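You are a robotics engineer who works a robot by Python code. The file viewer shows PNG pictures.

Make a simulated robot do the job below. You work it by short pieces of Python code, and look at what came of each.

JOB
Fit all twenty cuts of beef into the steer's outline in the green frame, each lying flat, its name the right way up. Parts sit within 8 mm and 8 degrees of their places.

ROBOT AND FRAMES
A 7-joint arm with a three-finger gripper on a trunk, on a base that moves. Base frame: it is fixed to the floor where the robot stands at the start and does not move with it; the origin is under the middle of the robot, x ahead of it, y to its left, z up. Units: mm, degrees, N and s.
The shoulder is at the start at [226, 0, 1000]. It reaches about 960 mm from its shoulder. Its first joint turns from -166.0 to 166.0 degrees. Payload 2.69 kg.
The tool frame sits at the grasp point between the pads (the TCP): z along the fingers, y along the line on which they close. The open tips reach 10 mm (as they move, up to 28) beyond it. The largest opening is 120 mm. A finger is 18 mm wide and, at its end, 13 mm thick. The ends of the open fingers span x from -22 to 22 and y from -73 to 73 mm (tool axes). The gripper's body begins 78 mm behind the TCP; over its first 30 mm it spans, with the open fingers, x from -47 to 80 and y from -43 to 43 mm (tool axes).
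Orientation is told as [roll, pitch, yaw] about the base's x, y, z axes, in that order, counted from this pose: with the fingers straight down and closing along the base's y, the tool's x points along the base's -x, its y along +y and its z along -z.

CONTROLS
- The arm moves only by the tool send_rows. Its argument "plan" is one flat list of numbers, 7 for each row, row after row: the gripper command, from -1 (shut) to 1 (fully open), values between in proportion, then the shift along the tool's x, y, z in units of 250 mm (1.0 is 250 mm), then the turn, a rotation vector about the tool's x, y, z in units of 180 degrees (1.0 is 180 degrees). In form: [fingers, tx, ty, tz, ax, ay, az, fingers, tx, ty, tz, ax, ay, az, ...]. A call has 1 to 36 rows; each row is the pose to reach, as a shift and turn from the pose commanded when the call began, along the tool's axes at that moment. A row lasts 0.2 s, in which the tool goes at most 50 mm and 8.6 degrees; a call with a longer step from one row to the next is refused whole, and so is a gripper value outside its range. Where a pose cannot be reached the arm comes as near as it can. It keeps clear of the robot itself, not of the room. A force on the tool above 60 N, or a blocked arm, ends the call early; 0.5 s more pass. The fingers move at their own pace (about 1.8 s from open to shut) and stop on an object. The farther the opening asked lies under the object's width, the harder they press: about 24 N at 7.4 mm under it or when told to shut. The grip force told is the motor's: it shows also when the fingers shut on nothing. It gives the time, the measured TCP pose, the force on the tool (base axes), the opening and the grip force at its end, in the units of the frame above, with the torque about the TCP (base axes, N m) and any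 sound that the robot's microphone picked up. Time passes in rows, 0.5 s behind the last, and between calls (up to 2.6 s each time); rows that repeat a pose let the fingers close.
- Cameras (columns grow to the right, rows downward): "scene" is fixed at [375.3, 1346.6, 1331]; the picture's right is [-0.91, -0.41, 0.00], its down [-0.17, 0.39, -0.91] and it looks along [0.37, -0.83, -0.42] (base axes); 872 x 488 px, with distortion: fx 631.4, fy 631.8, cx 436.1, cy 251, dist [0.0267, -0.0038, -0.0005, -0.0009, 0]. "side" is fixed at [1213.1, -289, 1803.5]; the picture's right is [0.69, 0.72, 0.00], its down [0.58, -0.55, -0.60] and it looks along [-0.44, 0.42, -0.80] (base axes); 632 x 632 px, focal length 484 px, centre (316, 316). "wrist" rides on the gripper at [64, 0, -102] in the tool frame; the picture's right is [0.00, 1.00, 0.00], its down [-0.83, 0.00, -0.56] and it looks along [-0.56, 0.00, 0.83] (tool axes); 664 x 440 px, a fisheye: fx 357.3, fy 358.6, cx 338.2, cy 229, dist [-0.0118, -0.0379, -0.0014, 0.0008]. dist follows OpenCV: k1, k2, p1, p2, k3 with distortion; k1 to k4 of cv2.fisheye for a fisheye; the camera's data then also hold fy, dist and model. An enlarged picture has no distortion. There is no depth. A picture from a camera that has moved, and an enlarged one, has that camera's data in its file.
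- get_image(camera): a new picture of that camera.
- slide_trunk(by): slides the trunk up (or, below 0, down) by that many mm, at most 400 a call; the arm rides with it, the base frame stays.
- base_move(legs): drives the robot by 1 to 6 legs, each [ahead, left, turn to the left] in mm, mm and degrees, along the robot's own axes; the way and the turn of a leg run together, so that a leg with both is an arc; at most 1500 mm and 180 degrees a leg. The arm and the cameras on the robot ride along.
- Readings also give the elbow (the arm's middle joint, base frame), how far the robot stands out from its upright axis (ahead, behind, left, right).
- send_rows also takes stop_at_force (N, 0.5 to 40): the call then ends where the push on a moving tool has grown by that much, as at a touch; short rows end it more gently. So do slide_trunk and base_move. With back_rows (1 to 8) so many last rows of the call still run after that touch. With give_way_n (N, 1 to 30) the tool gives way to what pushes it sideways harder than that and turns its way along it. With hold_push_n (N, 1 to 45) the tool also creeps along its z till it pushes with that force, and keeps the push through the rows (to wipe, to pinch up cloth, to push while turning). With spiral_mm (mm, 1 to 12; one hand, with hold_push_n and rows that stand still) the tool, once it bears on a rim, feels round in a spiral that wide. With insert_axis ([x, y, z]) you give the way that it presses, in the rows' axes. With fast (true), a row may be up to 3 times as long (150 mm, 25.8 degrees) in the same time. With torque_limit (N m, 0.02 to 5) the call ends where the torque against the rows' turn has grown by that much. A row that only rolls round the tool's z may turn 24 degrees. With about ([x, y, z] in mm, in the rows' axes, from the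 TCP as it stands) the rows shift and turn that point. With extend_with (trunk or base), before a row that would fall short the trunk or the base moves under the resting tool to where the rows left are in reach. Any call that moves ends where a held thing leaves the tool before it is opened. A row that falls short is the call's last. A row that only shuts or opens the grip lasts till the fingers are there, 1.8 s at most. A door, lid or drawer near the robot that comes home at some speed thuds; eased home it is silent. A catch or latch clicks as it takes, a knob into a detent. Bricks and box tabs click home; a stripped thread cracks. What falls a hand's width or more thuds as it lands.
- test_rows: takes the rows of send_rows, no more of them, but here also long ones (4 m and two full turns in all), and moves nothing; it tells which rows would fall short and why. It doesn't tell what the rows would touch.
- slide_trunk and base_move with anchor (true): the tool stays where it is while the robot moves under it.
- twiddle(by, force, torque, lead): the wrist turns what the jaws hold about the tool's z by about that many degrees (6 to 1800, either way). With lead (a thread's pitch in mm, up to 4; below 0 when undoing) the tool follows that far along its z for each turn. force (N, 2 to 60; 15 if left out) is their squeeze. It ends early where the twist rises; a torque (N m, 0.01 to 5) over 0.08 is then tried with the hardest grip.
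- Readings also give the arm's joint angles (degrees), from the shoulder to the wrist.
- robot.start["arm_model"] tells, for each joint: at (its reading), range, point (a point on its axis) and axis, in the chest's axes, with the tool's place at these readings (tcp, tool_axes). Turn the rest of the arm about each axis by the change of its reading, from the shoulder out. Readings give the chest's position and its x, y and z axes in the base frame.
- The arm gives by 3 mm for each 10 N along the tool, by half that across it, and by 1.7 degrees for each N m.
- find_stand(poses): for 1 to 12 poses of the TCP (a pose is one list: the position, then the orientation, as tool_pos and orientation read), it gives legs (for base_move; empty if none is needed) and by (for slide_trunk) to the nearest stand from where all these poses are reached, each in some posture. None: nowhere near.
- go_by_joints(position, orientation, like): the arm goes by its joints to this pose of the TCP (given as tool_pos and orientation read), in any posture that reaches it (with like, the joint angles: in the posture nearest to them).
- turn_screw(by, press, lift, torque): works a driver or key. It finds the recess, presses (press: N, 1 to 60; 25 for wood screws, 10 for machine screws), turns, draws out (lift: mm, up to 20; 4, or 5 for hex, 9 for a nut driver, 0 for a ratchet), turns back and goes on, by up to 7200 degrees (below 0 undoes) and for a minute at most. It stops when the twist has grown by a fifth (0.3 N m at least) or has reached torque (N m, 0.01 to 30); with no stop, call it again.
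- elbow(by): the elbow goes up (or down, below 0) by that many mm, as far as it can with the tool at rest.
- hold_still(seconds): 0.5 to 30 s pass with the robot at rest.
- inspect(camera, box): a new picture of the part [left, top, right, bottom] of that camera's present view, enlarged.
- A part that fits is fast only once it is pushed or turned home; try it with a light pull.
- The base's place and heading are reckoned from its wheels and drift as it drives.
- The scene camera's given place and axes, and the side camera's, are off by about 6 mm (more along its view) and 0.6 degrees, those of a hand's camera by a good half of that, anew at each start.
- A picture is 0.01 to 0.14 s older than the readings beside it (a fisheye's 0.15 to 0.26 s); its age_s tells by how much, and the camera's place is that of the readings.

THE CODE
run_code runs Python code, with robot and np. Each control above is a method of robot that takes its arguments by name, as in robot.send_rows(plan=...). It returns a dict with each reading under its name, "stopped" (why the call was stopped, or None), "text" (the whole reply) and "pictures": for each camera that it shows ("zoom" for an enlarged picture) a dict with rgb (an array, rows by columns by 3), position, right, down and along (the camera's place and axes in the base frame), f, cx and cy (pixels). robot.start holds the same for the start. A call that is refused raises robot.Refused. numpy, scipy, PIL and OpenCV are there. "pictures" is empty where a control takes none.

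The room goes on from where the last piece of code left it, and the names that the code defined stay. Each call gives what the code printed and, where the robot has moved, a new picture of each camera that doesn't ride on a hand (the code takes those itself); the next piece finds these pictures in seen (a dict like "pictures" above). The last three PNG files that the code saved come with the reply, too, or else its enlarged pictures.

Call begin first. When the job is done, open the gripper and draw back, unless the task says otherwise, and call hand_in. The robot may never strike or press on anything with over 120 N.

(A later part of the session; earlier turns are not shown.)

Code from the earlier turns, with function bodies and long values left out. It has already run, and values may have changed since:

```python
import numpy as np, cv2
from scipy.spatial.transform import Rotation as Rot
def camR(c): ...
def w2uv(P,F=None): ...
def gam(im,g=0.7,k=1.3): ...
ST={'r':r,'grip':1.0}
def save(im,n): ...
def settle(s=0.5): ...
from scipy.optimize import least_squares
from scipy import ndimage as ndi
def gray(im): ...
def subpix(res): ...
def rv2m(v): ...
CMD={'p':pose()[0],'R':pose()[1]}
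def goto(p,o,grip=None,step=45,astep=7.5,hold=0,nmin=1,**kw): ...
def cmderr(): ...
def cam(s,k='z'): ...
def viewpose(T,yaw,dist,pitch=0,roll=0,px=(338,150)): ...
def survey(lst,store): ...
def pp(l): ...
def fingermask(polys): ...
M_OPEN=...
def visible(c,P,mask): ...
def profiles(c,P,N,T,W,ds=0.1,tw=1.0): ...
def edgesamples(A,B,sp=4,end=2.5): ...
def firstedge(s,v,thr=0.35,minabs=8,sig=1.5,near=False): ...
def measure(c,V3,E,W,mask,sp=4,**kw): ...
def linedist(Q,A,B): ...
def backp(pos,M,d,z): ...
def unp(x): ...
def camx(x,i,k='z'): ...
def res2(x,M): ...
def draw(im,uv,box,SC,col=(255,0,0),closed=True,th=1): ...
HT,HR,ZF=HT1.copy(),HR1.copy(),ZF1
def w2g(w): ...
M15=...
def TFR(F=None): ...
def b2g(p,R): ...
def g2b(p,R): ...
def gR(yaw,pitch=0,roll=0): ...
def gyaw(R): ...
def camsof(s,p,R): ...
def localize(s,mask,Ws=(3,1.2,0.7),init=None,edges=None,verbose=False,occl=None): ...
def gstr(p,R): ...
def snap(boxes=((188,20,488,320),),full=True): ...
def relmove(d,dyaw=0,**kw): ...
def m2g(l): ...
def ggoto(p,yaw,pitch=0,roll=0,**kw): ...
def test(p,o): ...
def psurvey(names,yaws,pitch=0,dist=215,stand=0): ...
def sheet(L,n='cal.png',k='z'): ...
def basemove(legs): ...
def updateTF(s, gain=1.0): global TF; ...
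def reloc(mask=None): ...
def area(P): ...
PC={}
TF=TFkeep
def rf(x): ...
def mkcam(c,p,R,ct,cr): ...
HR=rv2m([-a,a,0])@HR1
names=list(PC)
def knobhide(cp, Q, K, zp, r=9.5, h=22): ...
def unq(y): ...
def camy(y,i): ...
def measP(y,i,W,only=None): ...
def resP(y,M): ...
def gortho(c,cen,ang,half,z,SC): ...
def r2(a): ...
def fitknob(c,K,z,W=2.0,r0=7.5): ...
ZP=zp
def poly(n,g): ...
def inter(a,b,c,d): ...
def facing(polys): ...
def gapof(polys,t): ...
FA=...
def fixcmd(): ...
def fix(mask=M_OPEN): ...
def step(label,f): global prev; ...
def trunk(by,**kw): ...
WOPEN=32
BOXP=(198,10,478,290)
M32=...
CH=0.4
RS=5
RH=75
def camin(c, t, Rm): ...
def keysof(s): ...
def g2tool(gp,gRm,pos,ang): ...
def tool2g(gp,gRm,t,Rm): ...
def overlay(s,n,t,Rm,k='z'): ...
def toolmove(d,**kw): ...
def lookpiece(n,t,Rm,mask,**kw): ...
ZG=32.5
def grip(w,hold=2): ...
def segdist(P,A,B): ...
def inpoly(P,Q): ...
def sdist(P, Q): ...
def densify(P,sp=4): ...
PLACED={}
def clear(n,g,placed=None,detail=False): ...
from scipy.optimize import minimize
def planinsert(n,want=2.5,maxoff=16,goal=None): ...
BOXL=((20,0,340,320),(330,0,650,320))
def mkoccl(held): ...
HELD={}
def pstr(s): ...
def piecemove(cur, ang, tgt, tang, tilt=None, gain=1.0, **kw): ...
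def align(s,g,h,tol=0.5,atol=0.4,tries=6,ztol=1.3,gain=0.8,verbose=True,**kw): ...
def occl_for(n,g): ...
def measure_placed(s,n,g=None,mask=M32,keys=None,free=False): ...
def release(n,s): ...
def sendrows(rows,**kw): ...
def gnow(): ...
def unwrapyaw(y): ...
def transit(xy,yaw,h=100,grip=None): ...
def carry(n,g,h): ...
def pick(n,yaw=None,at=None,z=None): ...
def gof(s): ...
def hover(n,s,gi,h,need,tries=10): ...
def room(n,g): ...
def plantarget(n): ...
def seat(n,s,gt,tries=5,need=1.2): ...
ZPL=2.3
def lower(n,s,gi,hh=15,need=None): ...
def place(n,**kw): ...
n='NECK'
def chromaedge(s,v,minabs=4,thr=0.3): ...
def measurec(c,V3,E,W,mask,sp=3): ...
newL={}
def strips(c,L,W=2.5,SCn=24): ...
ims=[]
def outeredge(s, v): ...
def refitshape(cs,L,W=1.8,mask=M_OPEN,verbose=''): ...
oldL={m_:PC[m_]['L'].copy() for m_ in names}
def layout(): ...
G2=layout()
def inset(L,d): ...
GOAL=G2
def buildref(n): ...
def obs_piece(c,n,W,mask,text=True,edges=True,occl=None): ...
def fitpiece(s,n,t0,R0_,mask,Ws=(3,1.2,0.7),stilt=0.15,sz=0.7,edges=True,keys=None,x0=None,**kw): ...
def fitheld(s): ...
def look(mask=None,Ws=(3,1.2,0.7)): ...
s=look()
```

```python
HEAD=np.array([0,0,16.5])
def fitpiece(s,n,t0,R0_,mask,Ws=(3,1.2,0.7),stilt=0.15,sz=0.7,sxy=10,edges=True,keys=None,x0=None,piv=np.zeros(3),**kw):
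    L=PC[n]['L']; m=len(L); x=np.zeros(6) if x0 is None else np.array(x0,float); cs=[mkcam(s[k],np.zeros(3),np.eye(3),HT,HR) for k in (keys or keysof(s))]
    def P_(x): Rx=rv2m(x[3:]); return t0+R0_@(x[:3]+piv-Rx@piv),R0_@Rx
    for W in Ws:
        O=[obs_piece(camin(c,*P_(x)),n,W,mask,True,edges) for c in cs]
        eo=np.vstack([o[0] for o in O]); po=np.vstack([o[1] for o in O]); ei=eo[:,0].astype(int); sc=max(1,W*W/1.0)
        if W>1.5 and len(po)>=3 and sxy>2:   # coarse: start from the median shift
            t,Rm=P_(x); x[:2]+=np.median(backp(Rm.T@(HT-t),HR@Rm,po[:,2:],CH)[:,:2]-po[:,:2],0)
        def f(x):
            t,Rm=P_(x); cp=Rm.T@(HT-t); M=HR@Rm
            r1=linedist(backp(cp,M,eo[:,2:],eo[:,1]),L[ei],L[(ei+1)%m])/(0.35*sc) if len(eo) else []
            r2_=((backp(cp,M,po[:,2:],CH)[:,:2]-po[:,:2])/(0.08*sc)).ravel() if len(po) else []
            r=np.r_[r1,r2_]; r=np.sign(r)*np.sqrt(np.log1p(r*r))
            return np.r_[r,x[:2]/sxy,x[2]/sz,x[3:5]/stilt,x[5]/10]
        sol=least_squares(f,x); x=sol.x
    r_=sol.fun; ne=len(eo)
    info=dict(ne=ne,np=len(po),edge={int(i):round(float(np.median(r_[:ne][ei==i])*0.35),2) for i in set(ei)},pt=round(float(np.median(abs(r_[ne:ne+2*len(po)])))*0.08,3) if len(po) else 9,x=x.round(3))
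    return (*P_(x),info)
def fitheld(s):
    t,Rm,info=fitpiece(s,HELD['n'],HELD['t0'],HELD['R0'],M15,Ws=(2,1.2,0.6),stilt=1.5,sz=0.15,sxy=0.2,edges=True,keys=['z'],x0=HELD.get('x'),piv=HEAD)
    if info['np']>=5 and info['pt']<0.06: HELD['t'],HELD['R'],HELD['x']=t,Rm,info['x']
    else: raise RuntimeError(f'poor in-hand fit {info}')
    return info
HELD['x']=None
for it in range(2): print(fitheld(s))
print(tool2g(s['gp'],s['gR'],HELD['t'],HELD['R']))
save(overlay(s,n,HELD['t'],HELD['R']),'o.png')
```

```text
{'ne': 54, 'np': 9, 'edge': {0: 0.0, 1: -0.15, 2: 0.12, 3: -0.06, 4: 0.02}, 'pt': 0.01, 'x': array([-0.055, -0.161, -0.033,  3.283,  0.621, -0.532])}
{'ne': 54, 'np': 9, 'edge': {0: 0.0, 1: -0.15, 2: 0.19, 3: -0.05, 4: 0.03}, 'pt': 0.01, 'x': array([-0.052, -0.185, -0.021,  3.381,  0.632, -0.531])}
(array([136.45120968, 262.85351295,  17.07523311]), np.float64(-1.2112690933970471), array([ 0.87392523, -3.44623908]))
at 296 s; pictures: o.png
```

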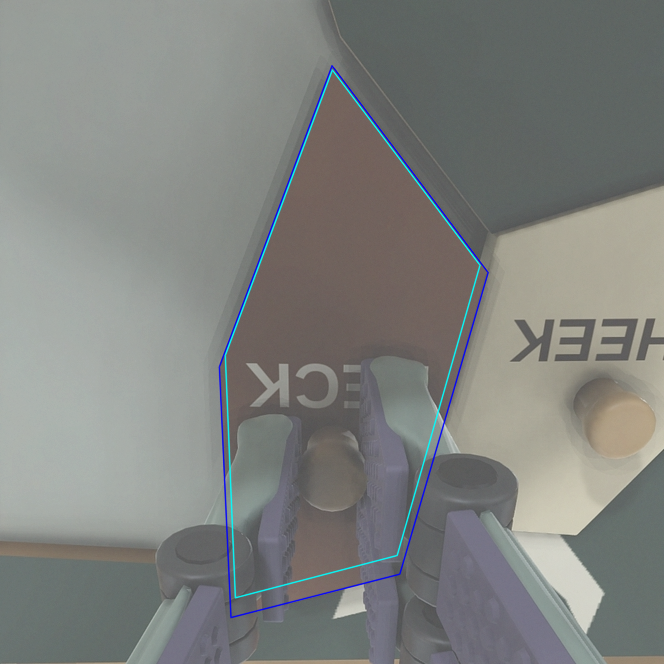

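```python
def level(s):
    if np.abs(s['tilt']).max()>0.9:
        piecemove(s['pos'],s['ang'],s['pos']+[0,0,0],s['ang'],tilt=s['tilt'],hold=3); s=look(); print('  levelled',pstr(s))
    return s
def lower(n,s,gi,hh=15,need=None):
    cmax=clear(n,gi); need=min(1.2,0.45*cmax) if need is None else need
    s,ok=hover(n,s,gi,hh,need)
    if not ok and clear(n,gof(s))<0: raise RuntimeError('not clear')
    r=relmove([0,0,4.2-s['pos'][2]],step=1.8,hold=2,stop_at_force=3); s=look(); print('  down',pstr(s),clear(n,gof(s),detail=True))
    if s['pos'][2]<7 and np.abs(s['tilt']).max()<2: return s
    relmove([0,0,5],hold=2); raise RuntimeError('blocked')
def measure_placed(s,n,g=None,mask=M32,keys=None,free=False):
    g=PLACED[n] if g is None else g
    t0,R0_=g2tool(s['gp'],s['gR'],[g[0],g[1],ZPL],g[2])
    t,Rm,info=fitpiece(s,n,t0,R0_,mask,Ws=(3,1.0,0.6),stilt=2 if free else 0.1,sz=2 if free else 0.15,edges=free,keys=keys)
    pos,ang,tilt=tool2g(s['gp'],s['gR'],t,Rm); return pos,ang,tilt,info
def neighbours(s,mask,near,R=125):
    for m in list(PLACED):
        if HELD and m==HELD['n']: continue
        if np.linalg.norm(PLACED[m][:2]-near[:2])<R:
            pos,ang,tilt,info=measure_placed(s,m,mask=mask)
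            if info['np']>=20 and info['pt']<0.06:
                g=np.r_[pos[:2],ang]; d=g-PLACED[m]; PLACED[m]=g
                if np.hypot(*d[:2])>0.3 or abs(d[2])>0.3: print('   ',m,'moved',d.round(2),'now off goal',(g-GOAL[m]).round(2))
def release(n,s):
    g=np.r_[s['pos'][:2],s['ang']]
    grip(20,hold=1); HELD.clear(); PLACED[n]=g
    ST['grip']=w2g(WOPEN); relmove([0,0,55],step=14,hold=3)
    s=look(); pos,ang,tilt,info=measure_placed(s,n,keys=['z'],free=True); neighbours(s,M32,g)
    print(n,'LIES: h',pos[2].round(2),'tilt',tilt.round(2),'off goal',(PLACED[n]-GOAL[n]).round(2),'pts',info['np'],info['pt'],clear(n,PLACED[n],detail=True),'room',room(n,PLACED[n]))
    return s
s=look(); s=level(s)
gi=planinsert(n); gt=plantarget(n); print((gi-GOAL[n]).round(2),clear(n,gi,detail=True),(gt-GOAL[n]).round(2),room(n,gt))
s=lower(n,s,gi)
def seat(n,s,gt,tries=5,need=1.0):
    for it in range(tries):
        g=gof(s); rm=room(n,g)
        if rm>=min(need,room(n,gt)-0.25) and np.linalg.norm(g[:2]-gt[:2])<1.2 and abs(g[2]-gt[2])<0.8 and s['pos'][2]<ZPL+1.4: break
        far=np.linalg.norm(g[:2]-gt[:2])>2
        piecemove(s['pos'],s['ang'],[gt[0],gt[1],ZPL+0.7 if s['pos'][2]>ZPL+1.1 else s['pos'][2]],gt[2] if abs(gt[2]-g[2])>0.3 else g[2],gain=1.0 if far else 0.9,step=2.5,hold=3,stop_at_force=5)
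        s=look(); print('  seat',(gof(s)-gt).round(2),'h',s['pos'][2].round(1),'tilt',s['tilt'].round(1),'clear',round(clear(n,gof(s)),2),'room',round(room(n,gof(s)),2),ST['r']['ft_force'])
    return s
s=seat(n,s,gt); s=release(n,s); save(gam(s['z']['rgb']),'o.png')
```

```text
levelled piece [136.37 262.6   17.38] a-1.22 tilt[-0.26  0.04] inhand[-1.29  0.74 32.16] loc n414 inl1.0 sd0.052 pf9,0.01 F[0.9, -0.1, -0.2]
[ 4.12 -1.7  -0.  ] {'F': 2.5, 'CHEEK': 5.25} [-0.56  0.08  0.04] 1.37
  hover [137.13 258.    14.85] -0.45 clear 2.37
  down piece [135.91 257.88   4.46] a-0.47 tilt[-0.14 -0.33] inhand[-1.3   0.73 32.09] loc n361 inl1.0 sd0.068 pf9,0.014 F[0.2, -0.4, -0.6] {'F': 1.55, 'CHEEK': 3.96}
  seat [ 0.17 -0.21  0.24] h 2.7 tilt [-0.   0.4] clear 0.48 room 0.92 [0.7, 0.5, 2.3]
  seat [ 0.15 -0.21  0.23] h 2.6 tilt [0.  0.5] clear 0.46 room 0.95 [-0.5, -0.8, -0.1]
  seat [ 0.15 -0.21  0.21] h 2.6 tilt [-0.   0.4] clear 0.47 room 0.97 [0.0, -0.4, 0.1]
  seat [ 0.15 -0.22  0.21] h 2.7 tilt [0.  0.4] clear 0.46 room 0.97 [0.1, 0.6, 0.3]
  seat [0.09 0.22 0.13] h 2.8 tilt [-0.1  0.6] clear 0.28 room 1.25 [-1.7, -0.3, 0.3]
NECK LIES: h 2.86 tilt [-0.24 -0.33] off goal [-0.43  0.43  0.25] pts 27 0.012 {'F': 0.12, 'CHEEK': 0.83} room 1.17
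at 309 s; pictures: scene, side, o.png
```

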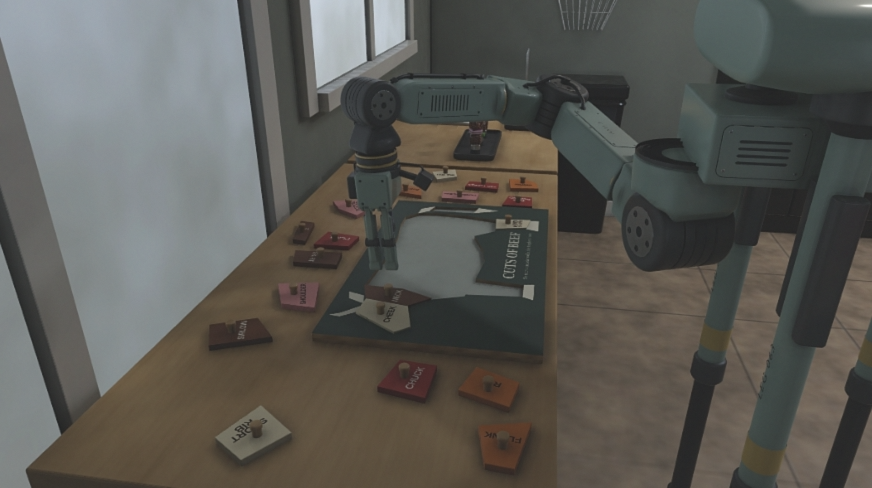

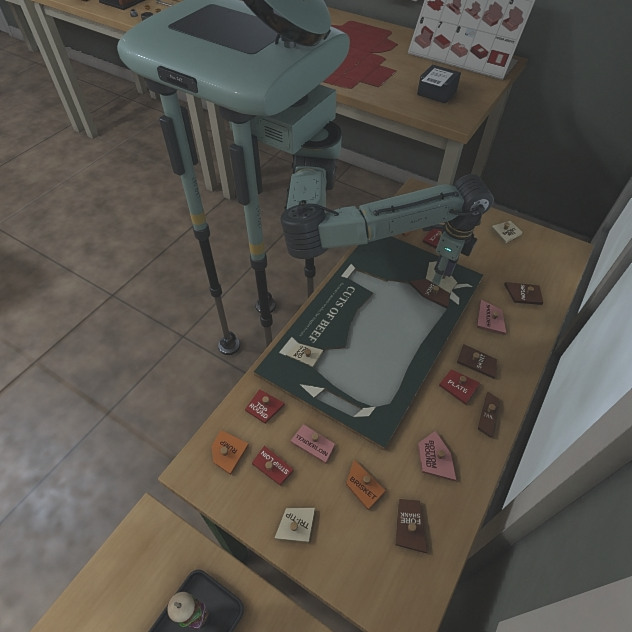

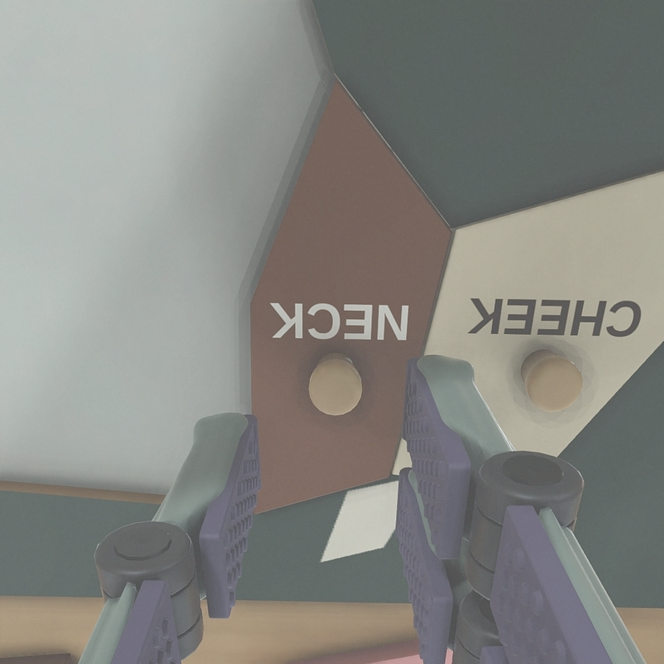

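```python
ZPL=2.45
def pick(n,yaw=None,at=None,z=None):
    q=PC[n]; K,ang=(q['knob'],q['ang']) if at is None else (at[:2],at[2]); z=ZP if z is None else z
    yaw=ang if yaw is None else yaw
    for h in (100,z+32):
        tt=test(*g2b([*K,h],gR(yaw))) if abs(unwrapyaw(gnow()[1])-yaw)<150 else 'every row'
        assert 'every row' in tt, tt
    transit(K,yaw,grip=w2g(WOPEN)); ggoto([*K,z+62],yaw,step=20,hold=3)
    s=snap((BOXP,),False); gp,gRm=b2g(s['p'],s['R']); ST['s']=s
    t,Rm,info=fitpiece(s,n,*g2tool(gp,gRm,[*K,z],ang),M32,Ws=(7,3,1.2,0.7)); print(n,'seen',t.round(2),info)
    assert info['np']>=8 and info['pt']<0.05 and np.hypot(*t[:2])<10, 'poor fit'
    d=t-[0,0.5,ZG]; toolmove(d,step=12,hold=3,stop_at_force=6)
    s,t,Rm,info=lookpiece(n,t-d,Rm,M32,sz=2,stilt=0.15,Ws=(4,1.2,0.7))
    for it in range(6):
        if abs(t[0])<0.8 and abs(t[1]-0.5)<0.9 and abs(t[2]-ZG)<1.5: break
        d=(t-[0,0.5,ZG])*[0.7,0.7,0.7*(abs(t[2]-ZG)>1)]; toolmove(d,hold=3)
        s,t,Rm,info=lookpiece(n,t-d,Rm,M32,sz=2,stilt=0.15)
    assert np.hypot(t[0],t[1])<2.5 and info['pt']<0.05
    grip(9); w=ST['r']['width']
    s,t1,Rm1,info=lookpiece(n,t,Rm,M15,sz=0.3,stilt=0.15)
    HELD.clear(); HELD.update(n=n,t=t1,R=Rm1,t0=t1,R0=Rm1,x=None,yaw=unwrapyaw(yaw-ang))
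    toolmove([0,0,-25],step=10,hold=2); s=snap((BOXP,),False); ST['s']=s; i2=fitheld(s)
    print('  open',t.round(2),'shut',t1.round(2),'lifted',i2,'w',w,ST['r']['width'],'gf',ST['r']['gripper_force'])
    assert 12<w<15.5
    save(overlay(s,n,HELD['t'],HELD['R']),'held.png')
def place(n,**kw):
    gi=planinsert(n,**kw); gt=plantarget(n); print(n,'insert',(gi-GOAL[n]).round(2),clear(n,gi,detail=True),'target',(gt-GOAL[n]).round(2))
    carry(n,gi,28); s=look(Ws=(6,3,1.2,0.7)); print('  over',pstr(s)); updateTF(s,0.5)
    assert s['info']['n']>100 and s['info']['inl']>0.85 and s['info']['sd'][:3].max()<0.25
    s=level(s); s=lower(n,s,gi); s=seat(n,s,gt); s=release(n,s); save(np.hstack([gam(s[k]['rgb']) for k in ('z1','z','z2')]),'o.png'); return s
def seat(n,s,gt,tries=5,need=1.0):
    for it in range(tries):
        g=gof(s); rm=room(n,g)
        if rm>=min(need,room(n,gt)-0.35) and np.linalg.norm(g[:2]-gt[:2])<1.2 and abs(g[2]-gt[2])<0.8 and s['pos'][2]<ZPL+1.4: break
        e=gt[:2]-g[:2]; le=np.linalg.norm(e); tg=g[:2]+e*(max(le,0.5)/le if it else 1)
        piecemove(s['pos'],s['ang'],[tg[0],tg[1],ZPL+0.7 if s['pos'][2]>ZPL+1.1 else s['pos'][2]],gt[2] if abs(gt[2]-g[2])>0.25 else g[2],step=2.5,hold=3,stop_at_force=5)
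        s=look(); print('  seat',(gof(s)-gt).round(2),'h',s['pos'][2].round(1),'tilt',s['tilt'].round(1),'clear',round(clear(n,gof(s)),2),'room',round(room(n,gof(s)),2),ST['r']['ft_force'])
    return s
n='CHUCK'; pick(n); s=place(n)
```

```text
CHUCK seen [-0.66  2.76 62.73] {'ne': 39, 'np': 24, 'edge': {0: -0.05, 1: -0.28, 2: 0.03}, 'pt': 0.013, 'x': array([-0.236, -0.838, -0.09 , -0.159,  0.01 , -0.06 ])}
  open [-0.25  0.34 33.18] shut [-0.26  0.57 33.17] lifted {'ne': 36, 'np': 13, 'edge': {0: -0.05, 2: 0.01}, 'pt': 0.01, 'x': array([ 0.015, -0.029,  0.   ,  0.166,  0.136,  0.064])} w 13.6 13.6 gf 12.1
CHUCK insert [ 1.26 -2.21  0.  ] {'F': 2.5, 'NECK': 2.5} target [-0.15  0.05 -0.  ]
  over piece [197.04 280.83  27.13] a-0.32 tilt[0.24 0.31] inhand[-0.3   0.6  33.14] loc n417 inl1.0 sd0.072 pf13,0.009 F[-0.2, -0.3, -0.6]
  hover [194.36 280.5   15.91] -0.26 clear 1.98
  down piece [194.1  280.67   5.63] a-0.26 tilt[0.34 0.46] inhand[-0.28  0.61 33.12] loc n378 inl0.99 sd0.068 pf13,0.011 F[0.9, 0.4, -1.1] {'F': 3.23, 'NECK': 1.71}
  seat [-0.02  0.43 -0.12] h 2.9 tilt [0.4 0.5] clear -0.0 room 1.05 [0.0, -0.5, -0.8]
CHUCK LIES: h 2.6 tilt [ 0.54 -0.2 ] off goal [-0.16  0.48  0.14] pts 25 0.012 {'F': -0.15, 'NECK': 1.22} room 0.87
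at 330 s; pictures: scene, side, held.png, o.png
```

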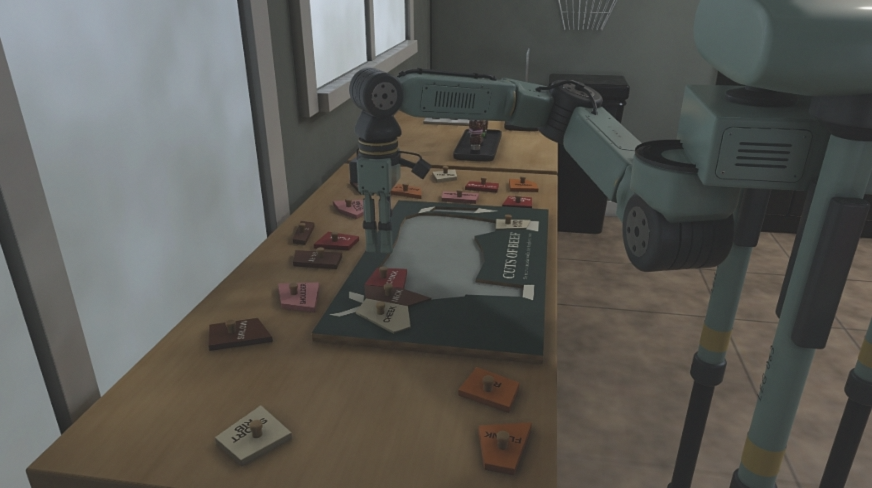

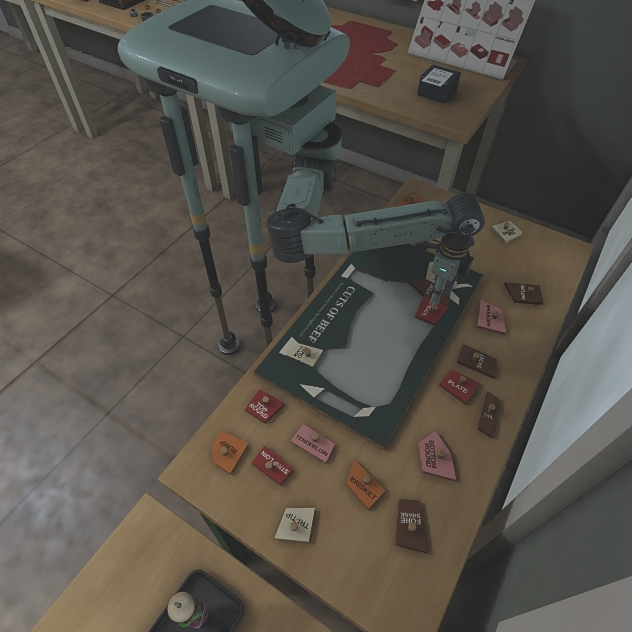

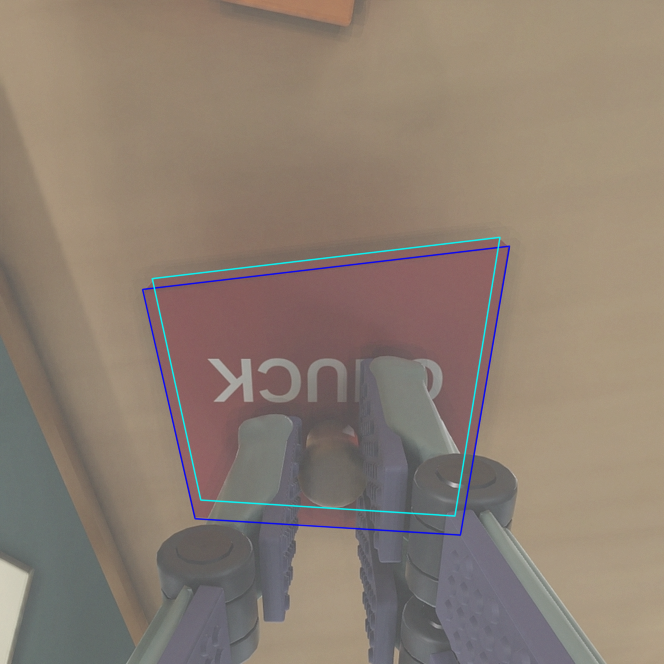

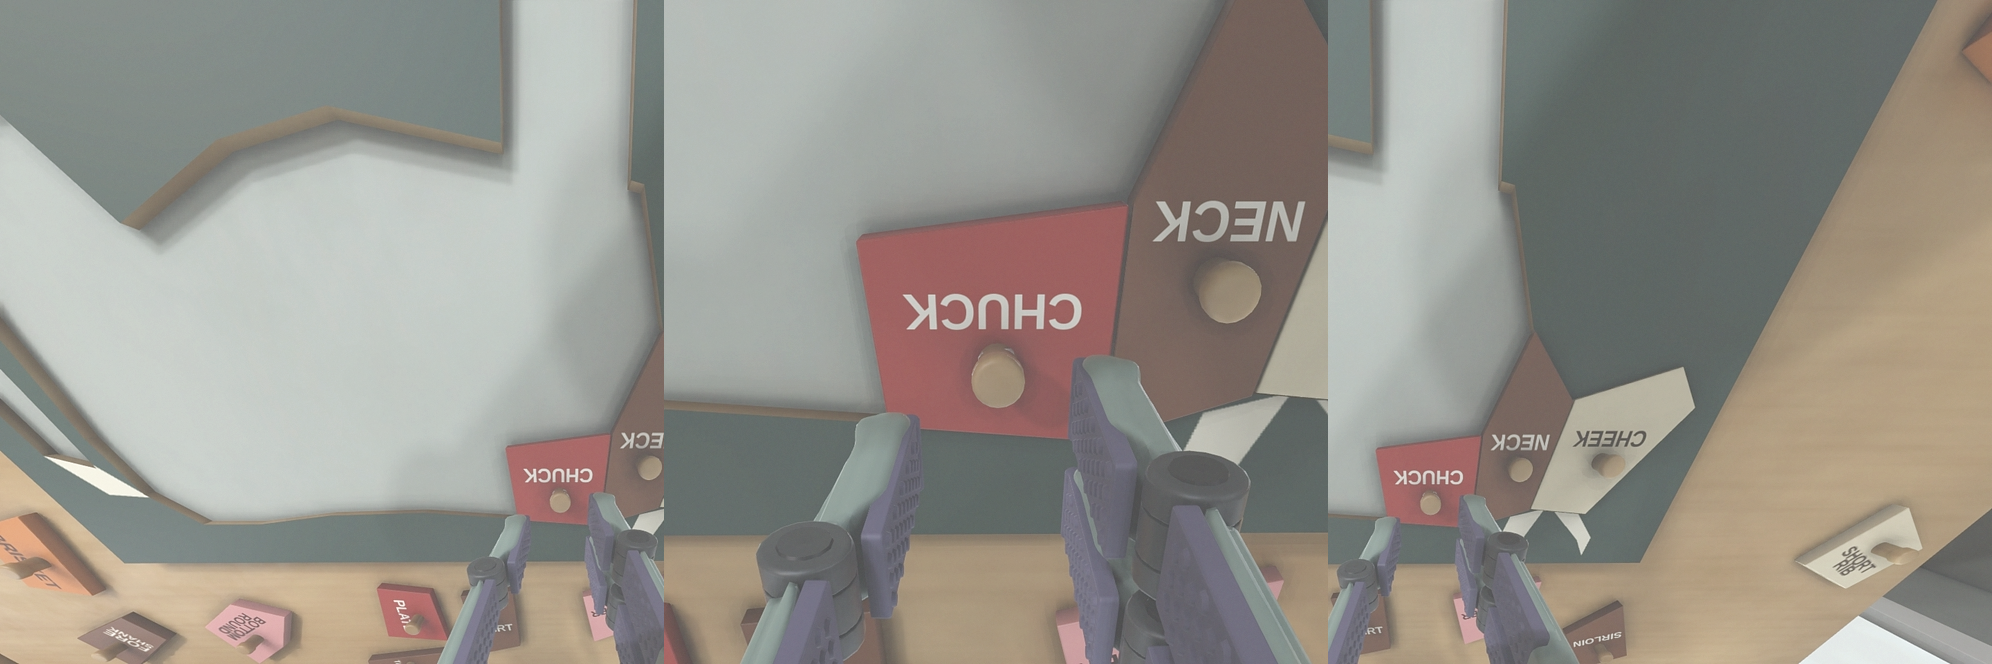

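```python
PACK=dict(RIB=(-1,0.5),SHOULDER=(-1,0),SHORTRIB=(-1,0.3),BRISKET=(-0.7,-0.7),FORE=(0,-1),PLATE=(-1,-0.7),BOTTOM=(0.5,-1),TOP=(1,-0.5),RUMP=(1,0.5),TRITIP=(1,-0.7),SIRLOIN=(1,0),FLANK=(1,-0.7),SKIRT=(0,-1),STRIP=(0,1),TENDER=(0,0),TAIL=(0,0))
def plantarget(n):
    g0=GOAL[n]; d=np.array(PACK[n],float); d/=max(np.linalg.norm(d),1e-9)
    def cost(x): return -x[:2]@d-0.5*min(room(n,g0+x),1.5)+8*max(0,0.25-clear(n,g0+x))+0.3*(x[0]**2+x[1]**2)+1.0*abs(x[2])
    r=minimize(cost,np.zeros(3),method='Nelder-Mead',options=dict(xatol=0.03,fatol=0.003,initial_simplex=np.vstack([np.zeros(3),np.diag([0.6,0.6,0.2])]),maxfev=250)); return g0+r.x
def seat(n,s,gt,tries=5):
    d=np.array(PACK[n],float); d/=max(np.linalg.norm(d),1e-9)
    for it in range(tries):
        g=gof(s); rm=room(n,g)
        if rm>=min(1.1,room(n,gt)-0.35) and np.linalg.norm(g[:2]-gt[:2])<1.1 and (gt[:2]-g[:2])@d<0.5 and abs(g[2]-gt[2])<0.6 and s['pos'][2]<ZPL+1.4: break
        e=gt[:2]-g[:2]; le=np.linalg.norm(e); tg=g[:2]+e*(max(le,0.5)/le if it else 1)
        piecemove(s['pos'],s['ang'],[tg[0],tg[1],ZPL+0.7 if s['pos'][2]>ZPL+1.1 else s['pos'][2]],gt[2] if abs(gt[2]-g[2])>0.25 else g[2],step=2.5,hold=3,stop_at_force=5)
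        s=look(); print('  seat',(gof(s)-gt).round(2),'h',s['pos'][2].round(1),'tilt',s['tilt'].round(1),'clear',round(clear(n,gof(s)),2),'room',round(room(n,gof(s)),2),ST['r']['ft_force'])
    return s
n='RIB'; pick(n); s=place(n)
```

```text
RIB seen [-1.55 -0.68 64.22] {'ne': 33, 'np': 20, 'edge': {1: -0.04, 2: -0.21, 3: 0.03}, 'pt': 0.01, 'x': array([-0.098, -0.177, -0.586, -0.058,  0.021,  0.016])}
  open [-0.05  0.22 31.67] shut [-2.000e-02  7.300e-01  3.165e+01] lifted {'ne': 33, 'np': 11, 'edge': {1: -0.03, 3: -0.13}, 'pt': 0.013, 'x': array([-0.037, -0.096, -0.117,  0.737, -0.103,  0.106])} w 13.4 13.4 gf 11.4
RIB insert [ 1.82 -2.2   0.  ] {'F': 2.52, 'CHUCK': 2.51} target [-0.62  0.26 -0.01]
  over piece [269.03 278.48  28.26] a0.23 tilt[ 1.28 -0.75] inhand[-0.15  0.78 31.68] loc n408 inl1.0 sd0.103 pf11,0.021 F[0.0, 0.0, 1.0]
  levelled piece [269.59 278.16  28.26] a0.23 tilt[0.07 0.09] inhand[-0.15  0.79 31.68] loc n421 inl1.0 sd0.1 pf11,0.022 F[0.3, 0.1, -0.8]
  hover [269.35 279.45  15.03] -0.23 clear 2.21
  down piece [268.92 280.24   4.89] a-0.12 tilt[0.04 0.14] inhand[-0.16  0.81 31.71] loc n364 inl1.0 sd0.124 pf11,0.019 F[-0.3, -0.6, -0.8] {'F': 1.39, 'CHUCK': 3.17}
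  seat [-0.39 -0.94 -0.08] h 3.5 tilt [-0.1  0. ] clear -0.23 room -0.03 [0.7, -0.5, 0.1]
  seat [ 0.41  0.22 -0.07] h 3.2 tilt [-0.2 -0.2] clear 0.04 room 0.98 [-0.9, -0.1, 0.3]
    RIB moved [-0.16  0.11  0.4 ] now off goal [-0.38  0.59  0.33]
RIB LIES: h 1.78 tilt [ 0.55 -0.57] off goal [-0.38  0.59  0.33] pts 20 0.016 {'F': -0.3, 'CHUCK': 0.97} room 0.99
at 358 s; pictures: scene, side, held.png, o.png
```

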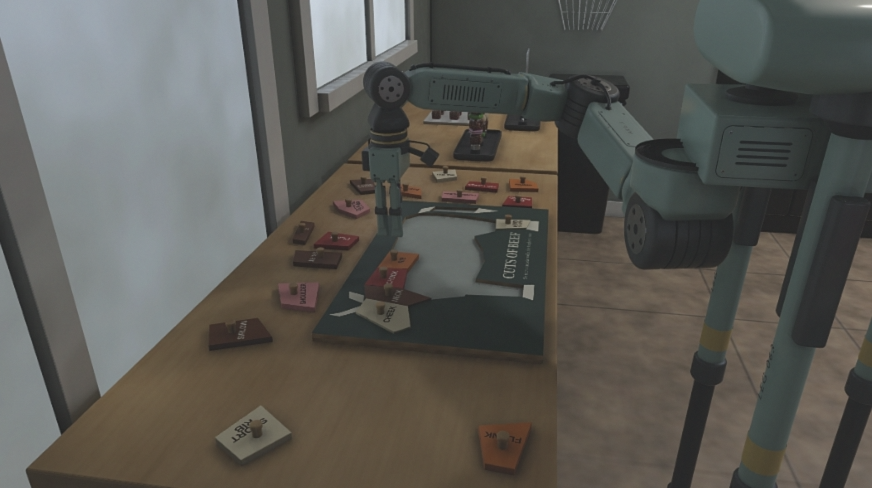

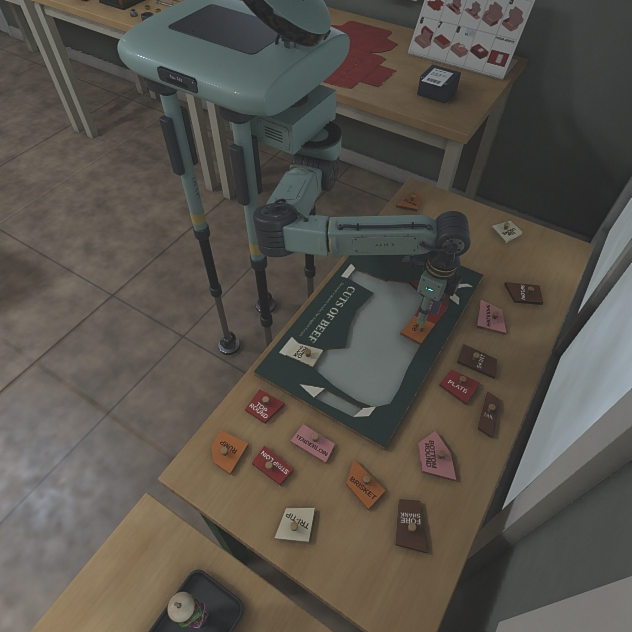

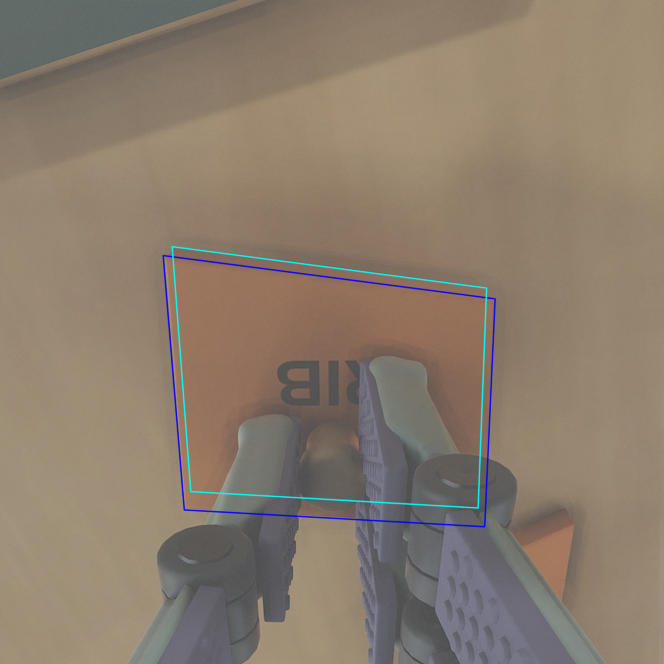

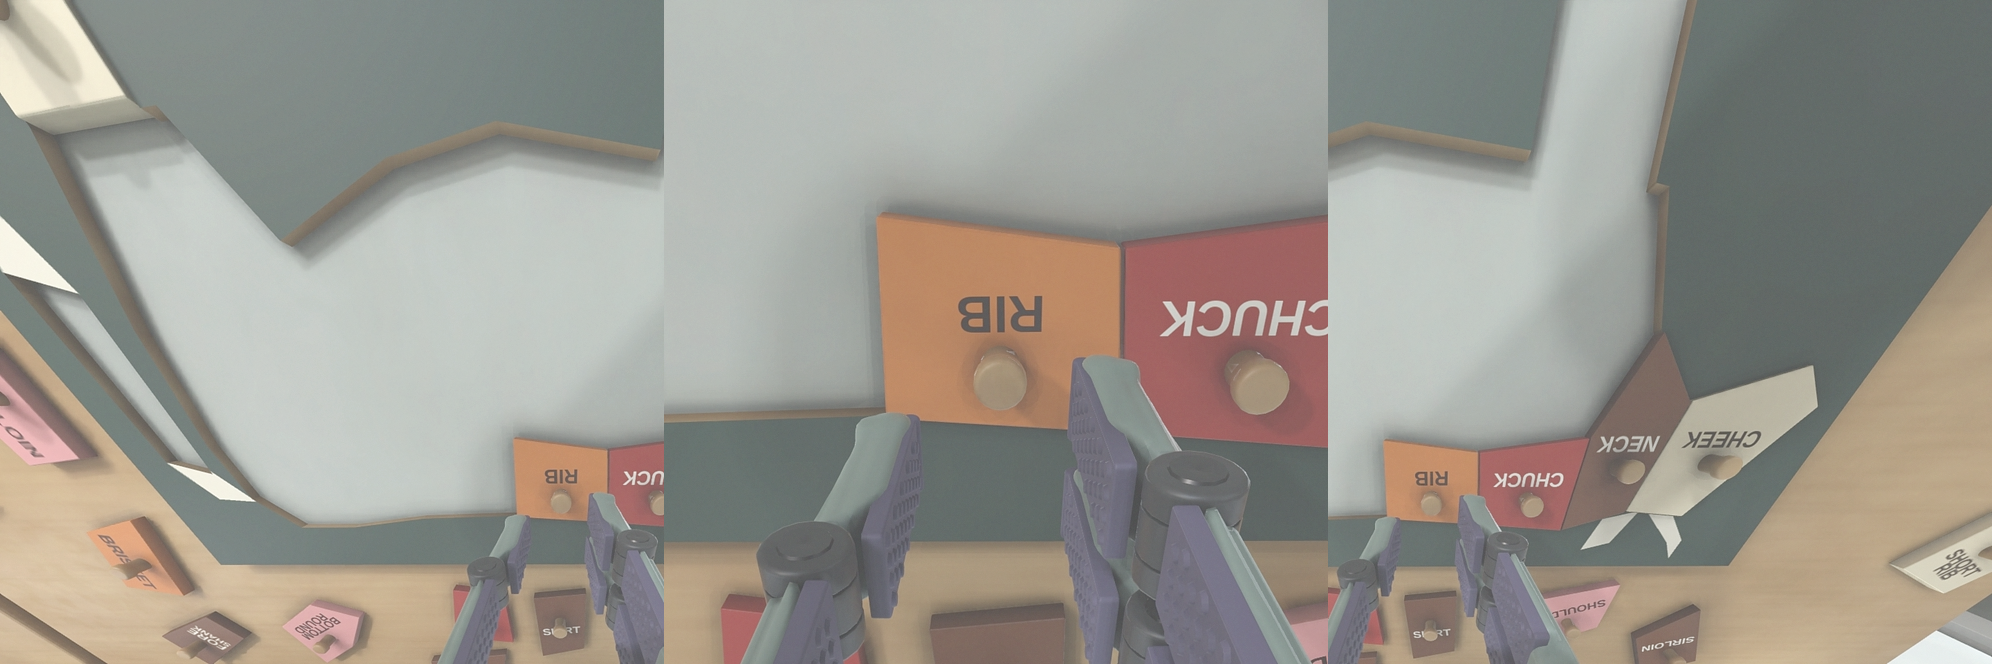

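```python
transit([130,190],0,h=120); settle(); print(cmderr())
basemove([[0,-410,0]]); settle()
def truecmd():
    s=snap((BOXP,),False); print('cmd err',(s['p']-CMD['p']).round(1),Rot.from_matrix(s['R']@CMD['R'].T).as_rotvec(degrees=True).round(2)); return s
def reloc():
    s=look(Ws=(12,6,3,1.2,0.7)); print(s['info']); updateTF(s); print('TF',TF['o'].round(1),np.degrees(np.arctan2(TF['v'][1],TF['v'][0])).round(2),'base uv',w2uv([*ST['r']['robot x, y, heading'][:2],0]).round()); return s
s=reloc(); truecmd(); print(gstr(s['gp'],s['gR']))
for y in (90,-60,0):
    ggoto([540,200,120],y,hold=2); truecmd()
```

```text
(array([-0.2, -2.4,  1.2]), array([-0.07, -0.12, -0.08]))
base [183.9, 430.2, 13.4] -> [274.6, 34.2, 13.3] None (array([ 2.1, -5.6,  1.7]), array([ 0.14, -0.17, -0.08]))
{'n': 1029, 'inl': 1.0, 'med': 0.07, 'sd': array([0.024, 0.049, 0.039, 0.018, 0.01 , 0.006]), 'x': array([ 3.81,  1.66, -0.25,  0.01,  0.07, -0.06])}
TF [542.7 588.1   0. ] 14.04 base uv [[ 472. -394.]]
cmd err [ 1.1 -4.   1.5] [-0.   -0.12 -0.05]
[545.21 183.99 121.26] r0.04 p-0.12 y-0.21
cmd err [ 2.8 -4.6  1.6] [ 0.08 -0.08 -0.15]
cmd err [ 1.5 -3.4  1.3] [-0.14  0.02 -0.1 ]
cmd err [ 2.6 -4.5  1.8] [0.19 0.1  0.05]
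at 377 s; pictures: scene, side, 776_zoom.png, 778_zoom.png, 780_zoom.png
```

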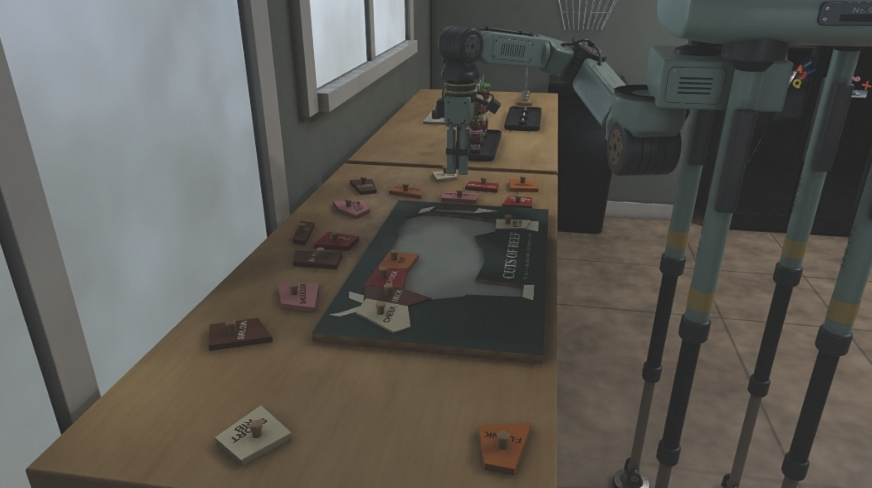

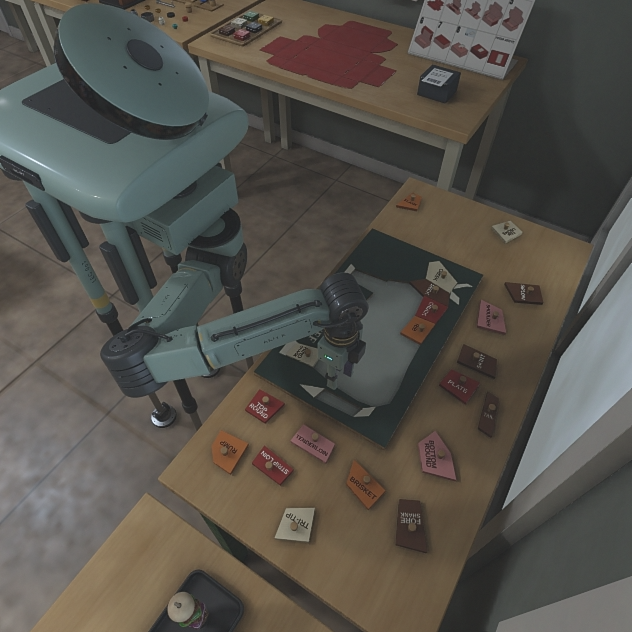

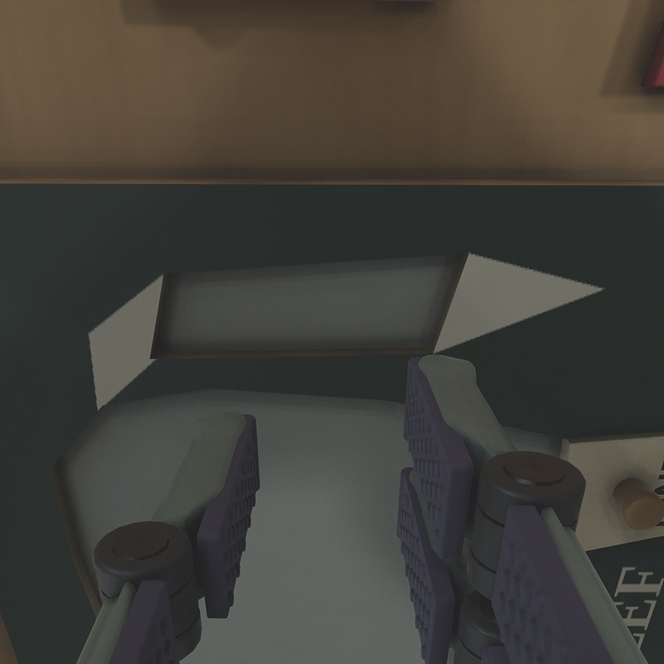

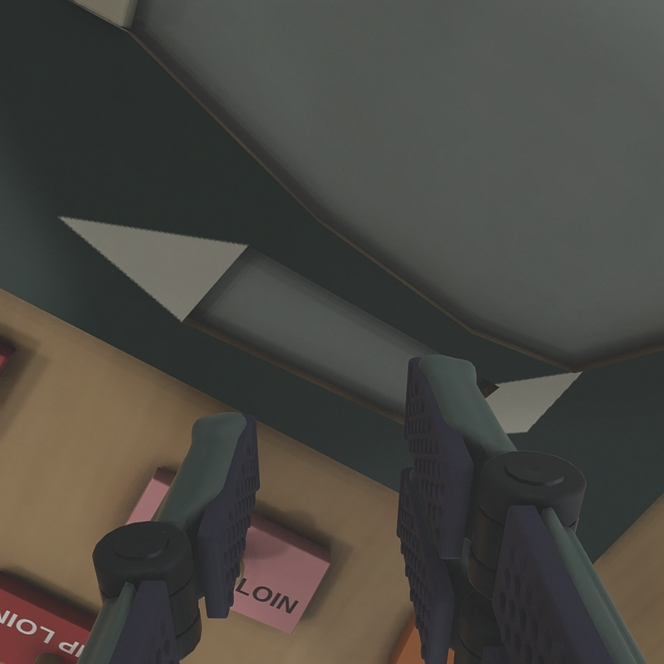

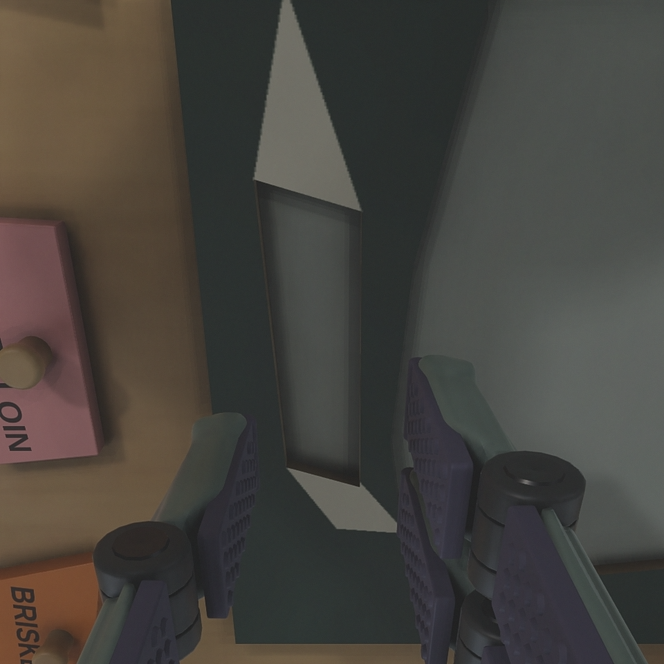

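```python
CMD['p']=CMD['p']+[2.0,-4.2,1.5]
n='FORE'; pick(n); s=place(n,maxoff=22)
```

```text
FORE seen [-0.4  -0.08 62.45] {'ne': 53, 'np': 57, 'edge': {1: -0.06, 2: 0.23, 3: 0.0}, 'pt': 0.007, 'x': array([-0.236,  0.6  ,  0.16 ,  0.148,  0.023, -0.118])}
  open [-0.55  0.77 32.24] shut [-0.68  0.67 32.2 ] lifted {'ne': 37, 'np': 41, 'edge': {1: -0.2, 2: 0.11, 3: 0.13}, 'pt': 0.008, 'x': array([ 0.035, -0.021,  0.03 ,  0.095,  0.226,  0.034])} w 13.6 13.6 gf 12.4
FORE insert [ 0.13 17.92 -0.04] {'F': 2.5} target [-0.11 -0.21 -0.  ]
  over piece [190.39 111.24  28.3 ] a-0.39 tilt[0.1  0.09] inhand[-0.61  0.69 32.25] loc n561 inl1.0 sd0.03 pf42,0.01 F[0.0, 0.3, 0.0]
  hover [190.33 111.25  14.09] -0.42 clear 2.1
  down piece [190.54 110.5    5.38] a-0.42 tilt[0.1  0.08] inhand[-0.61  0.7  32.23] loc n414 inl1.0 sd0.028 pf42,0.01 F[-0.6, 0.3, -0.8] {'F': 1.81}
  seat [-0.2   0.6   0.11] h 2.6 tilt [0.1 0.4] clear 0.34 room 0.55 [1.1, 0.6, 2.4]
  seat [ 0.05 -0.12  0.09] h 2.6 tilt [0.  0.4] clear 0.1 room 1.22 [1.3, 0.9, 0.5]
FORE LIES: h 2.53 tilt [-0.08  0.53] off goal [-0.12 -0.18  0.08] pts 58 0.01 {'F': 0.24} room 1.1
at 403 s; pictures: scene, side, held.png, o.png
```

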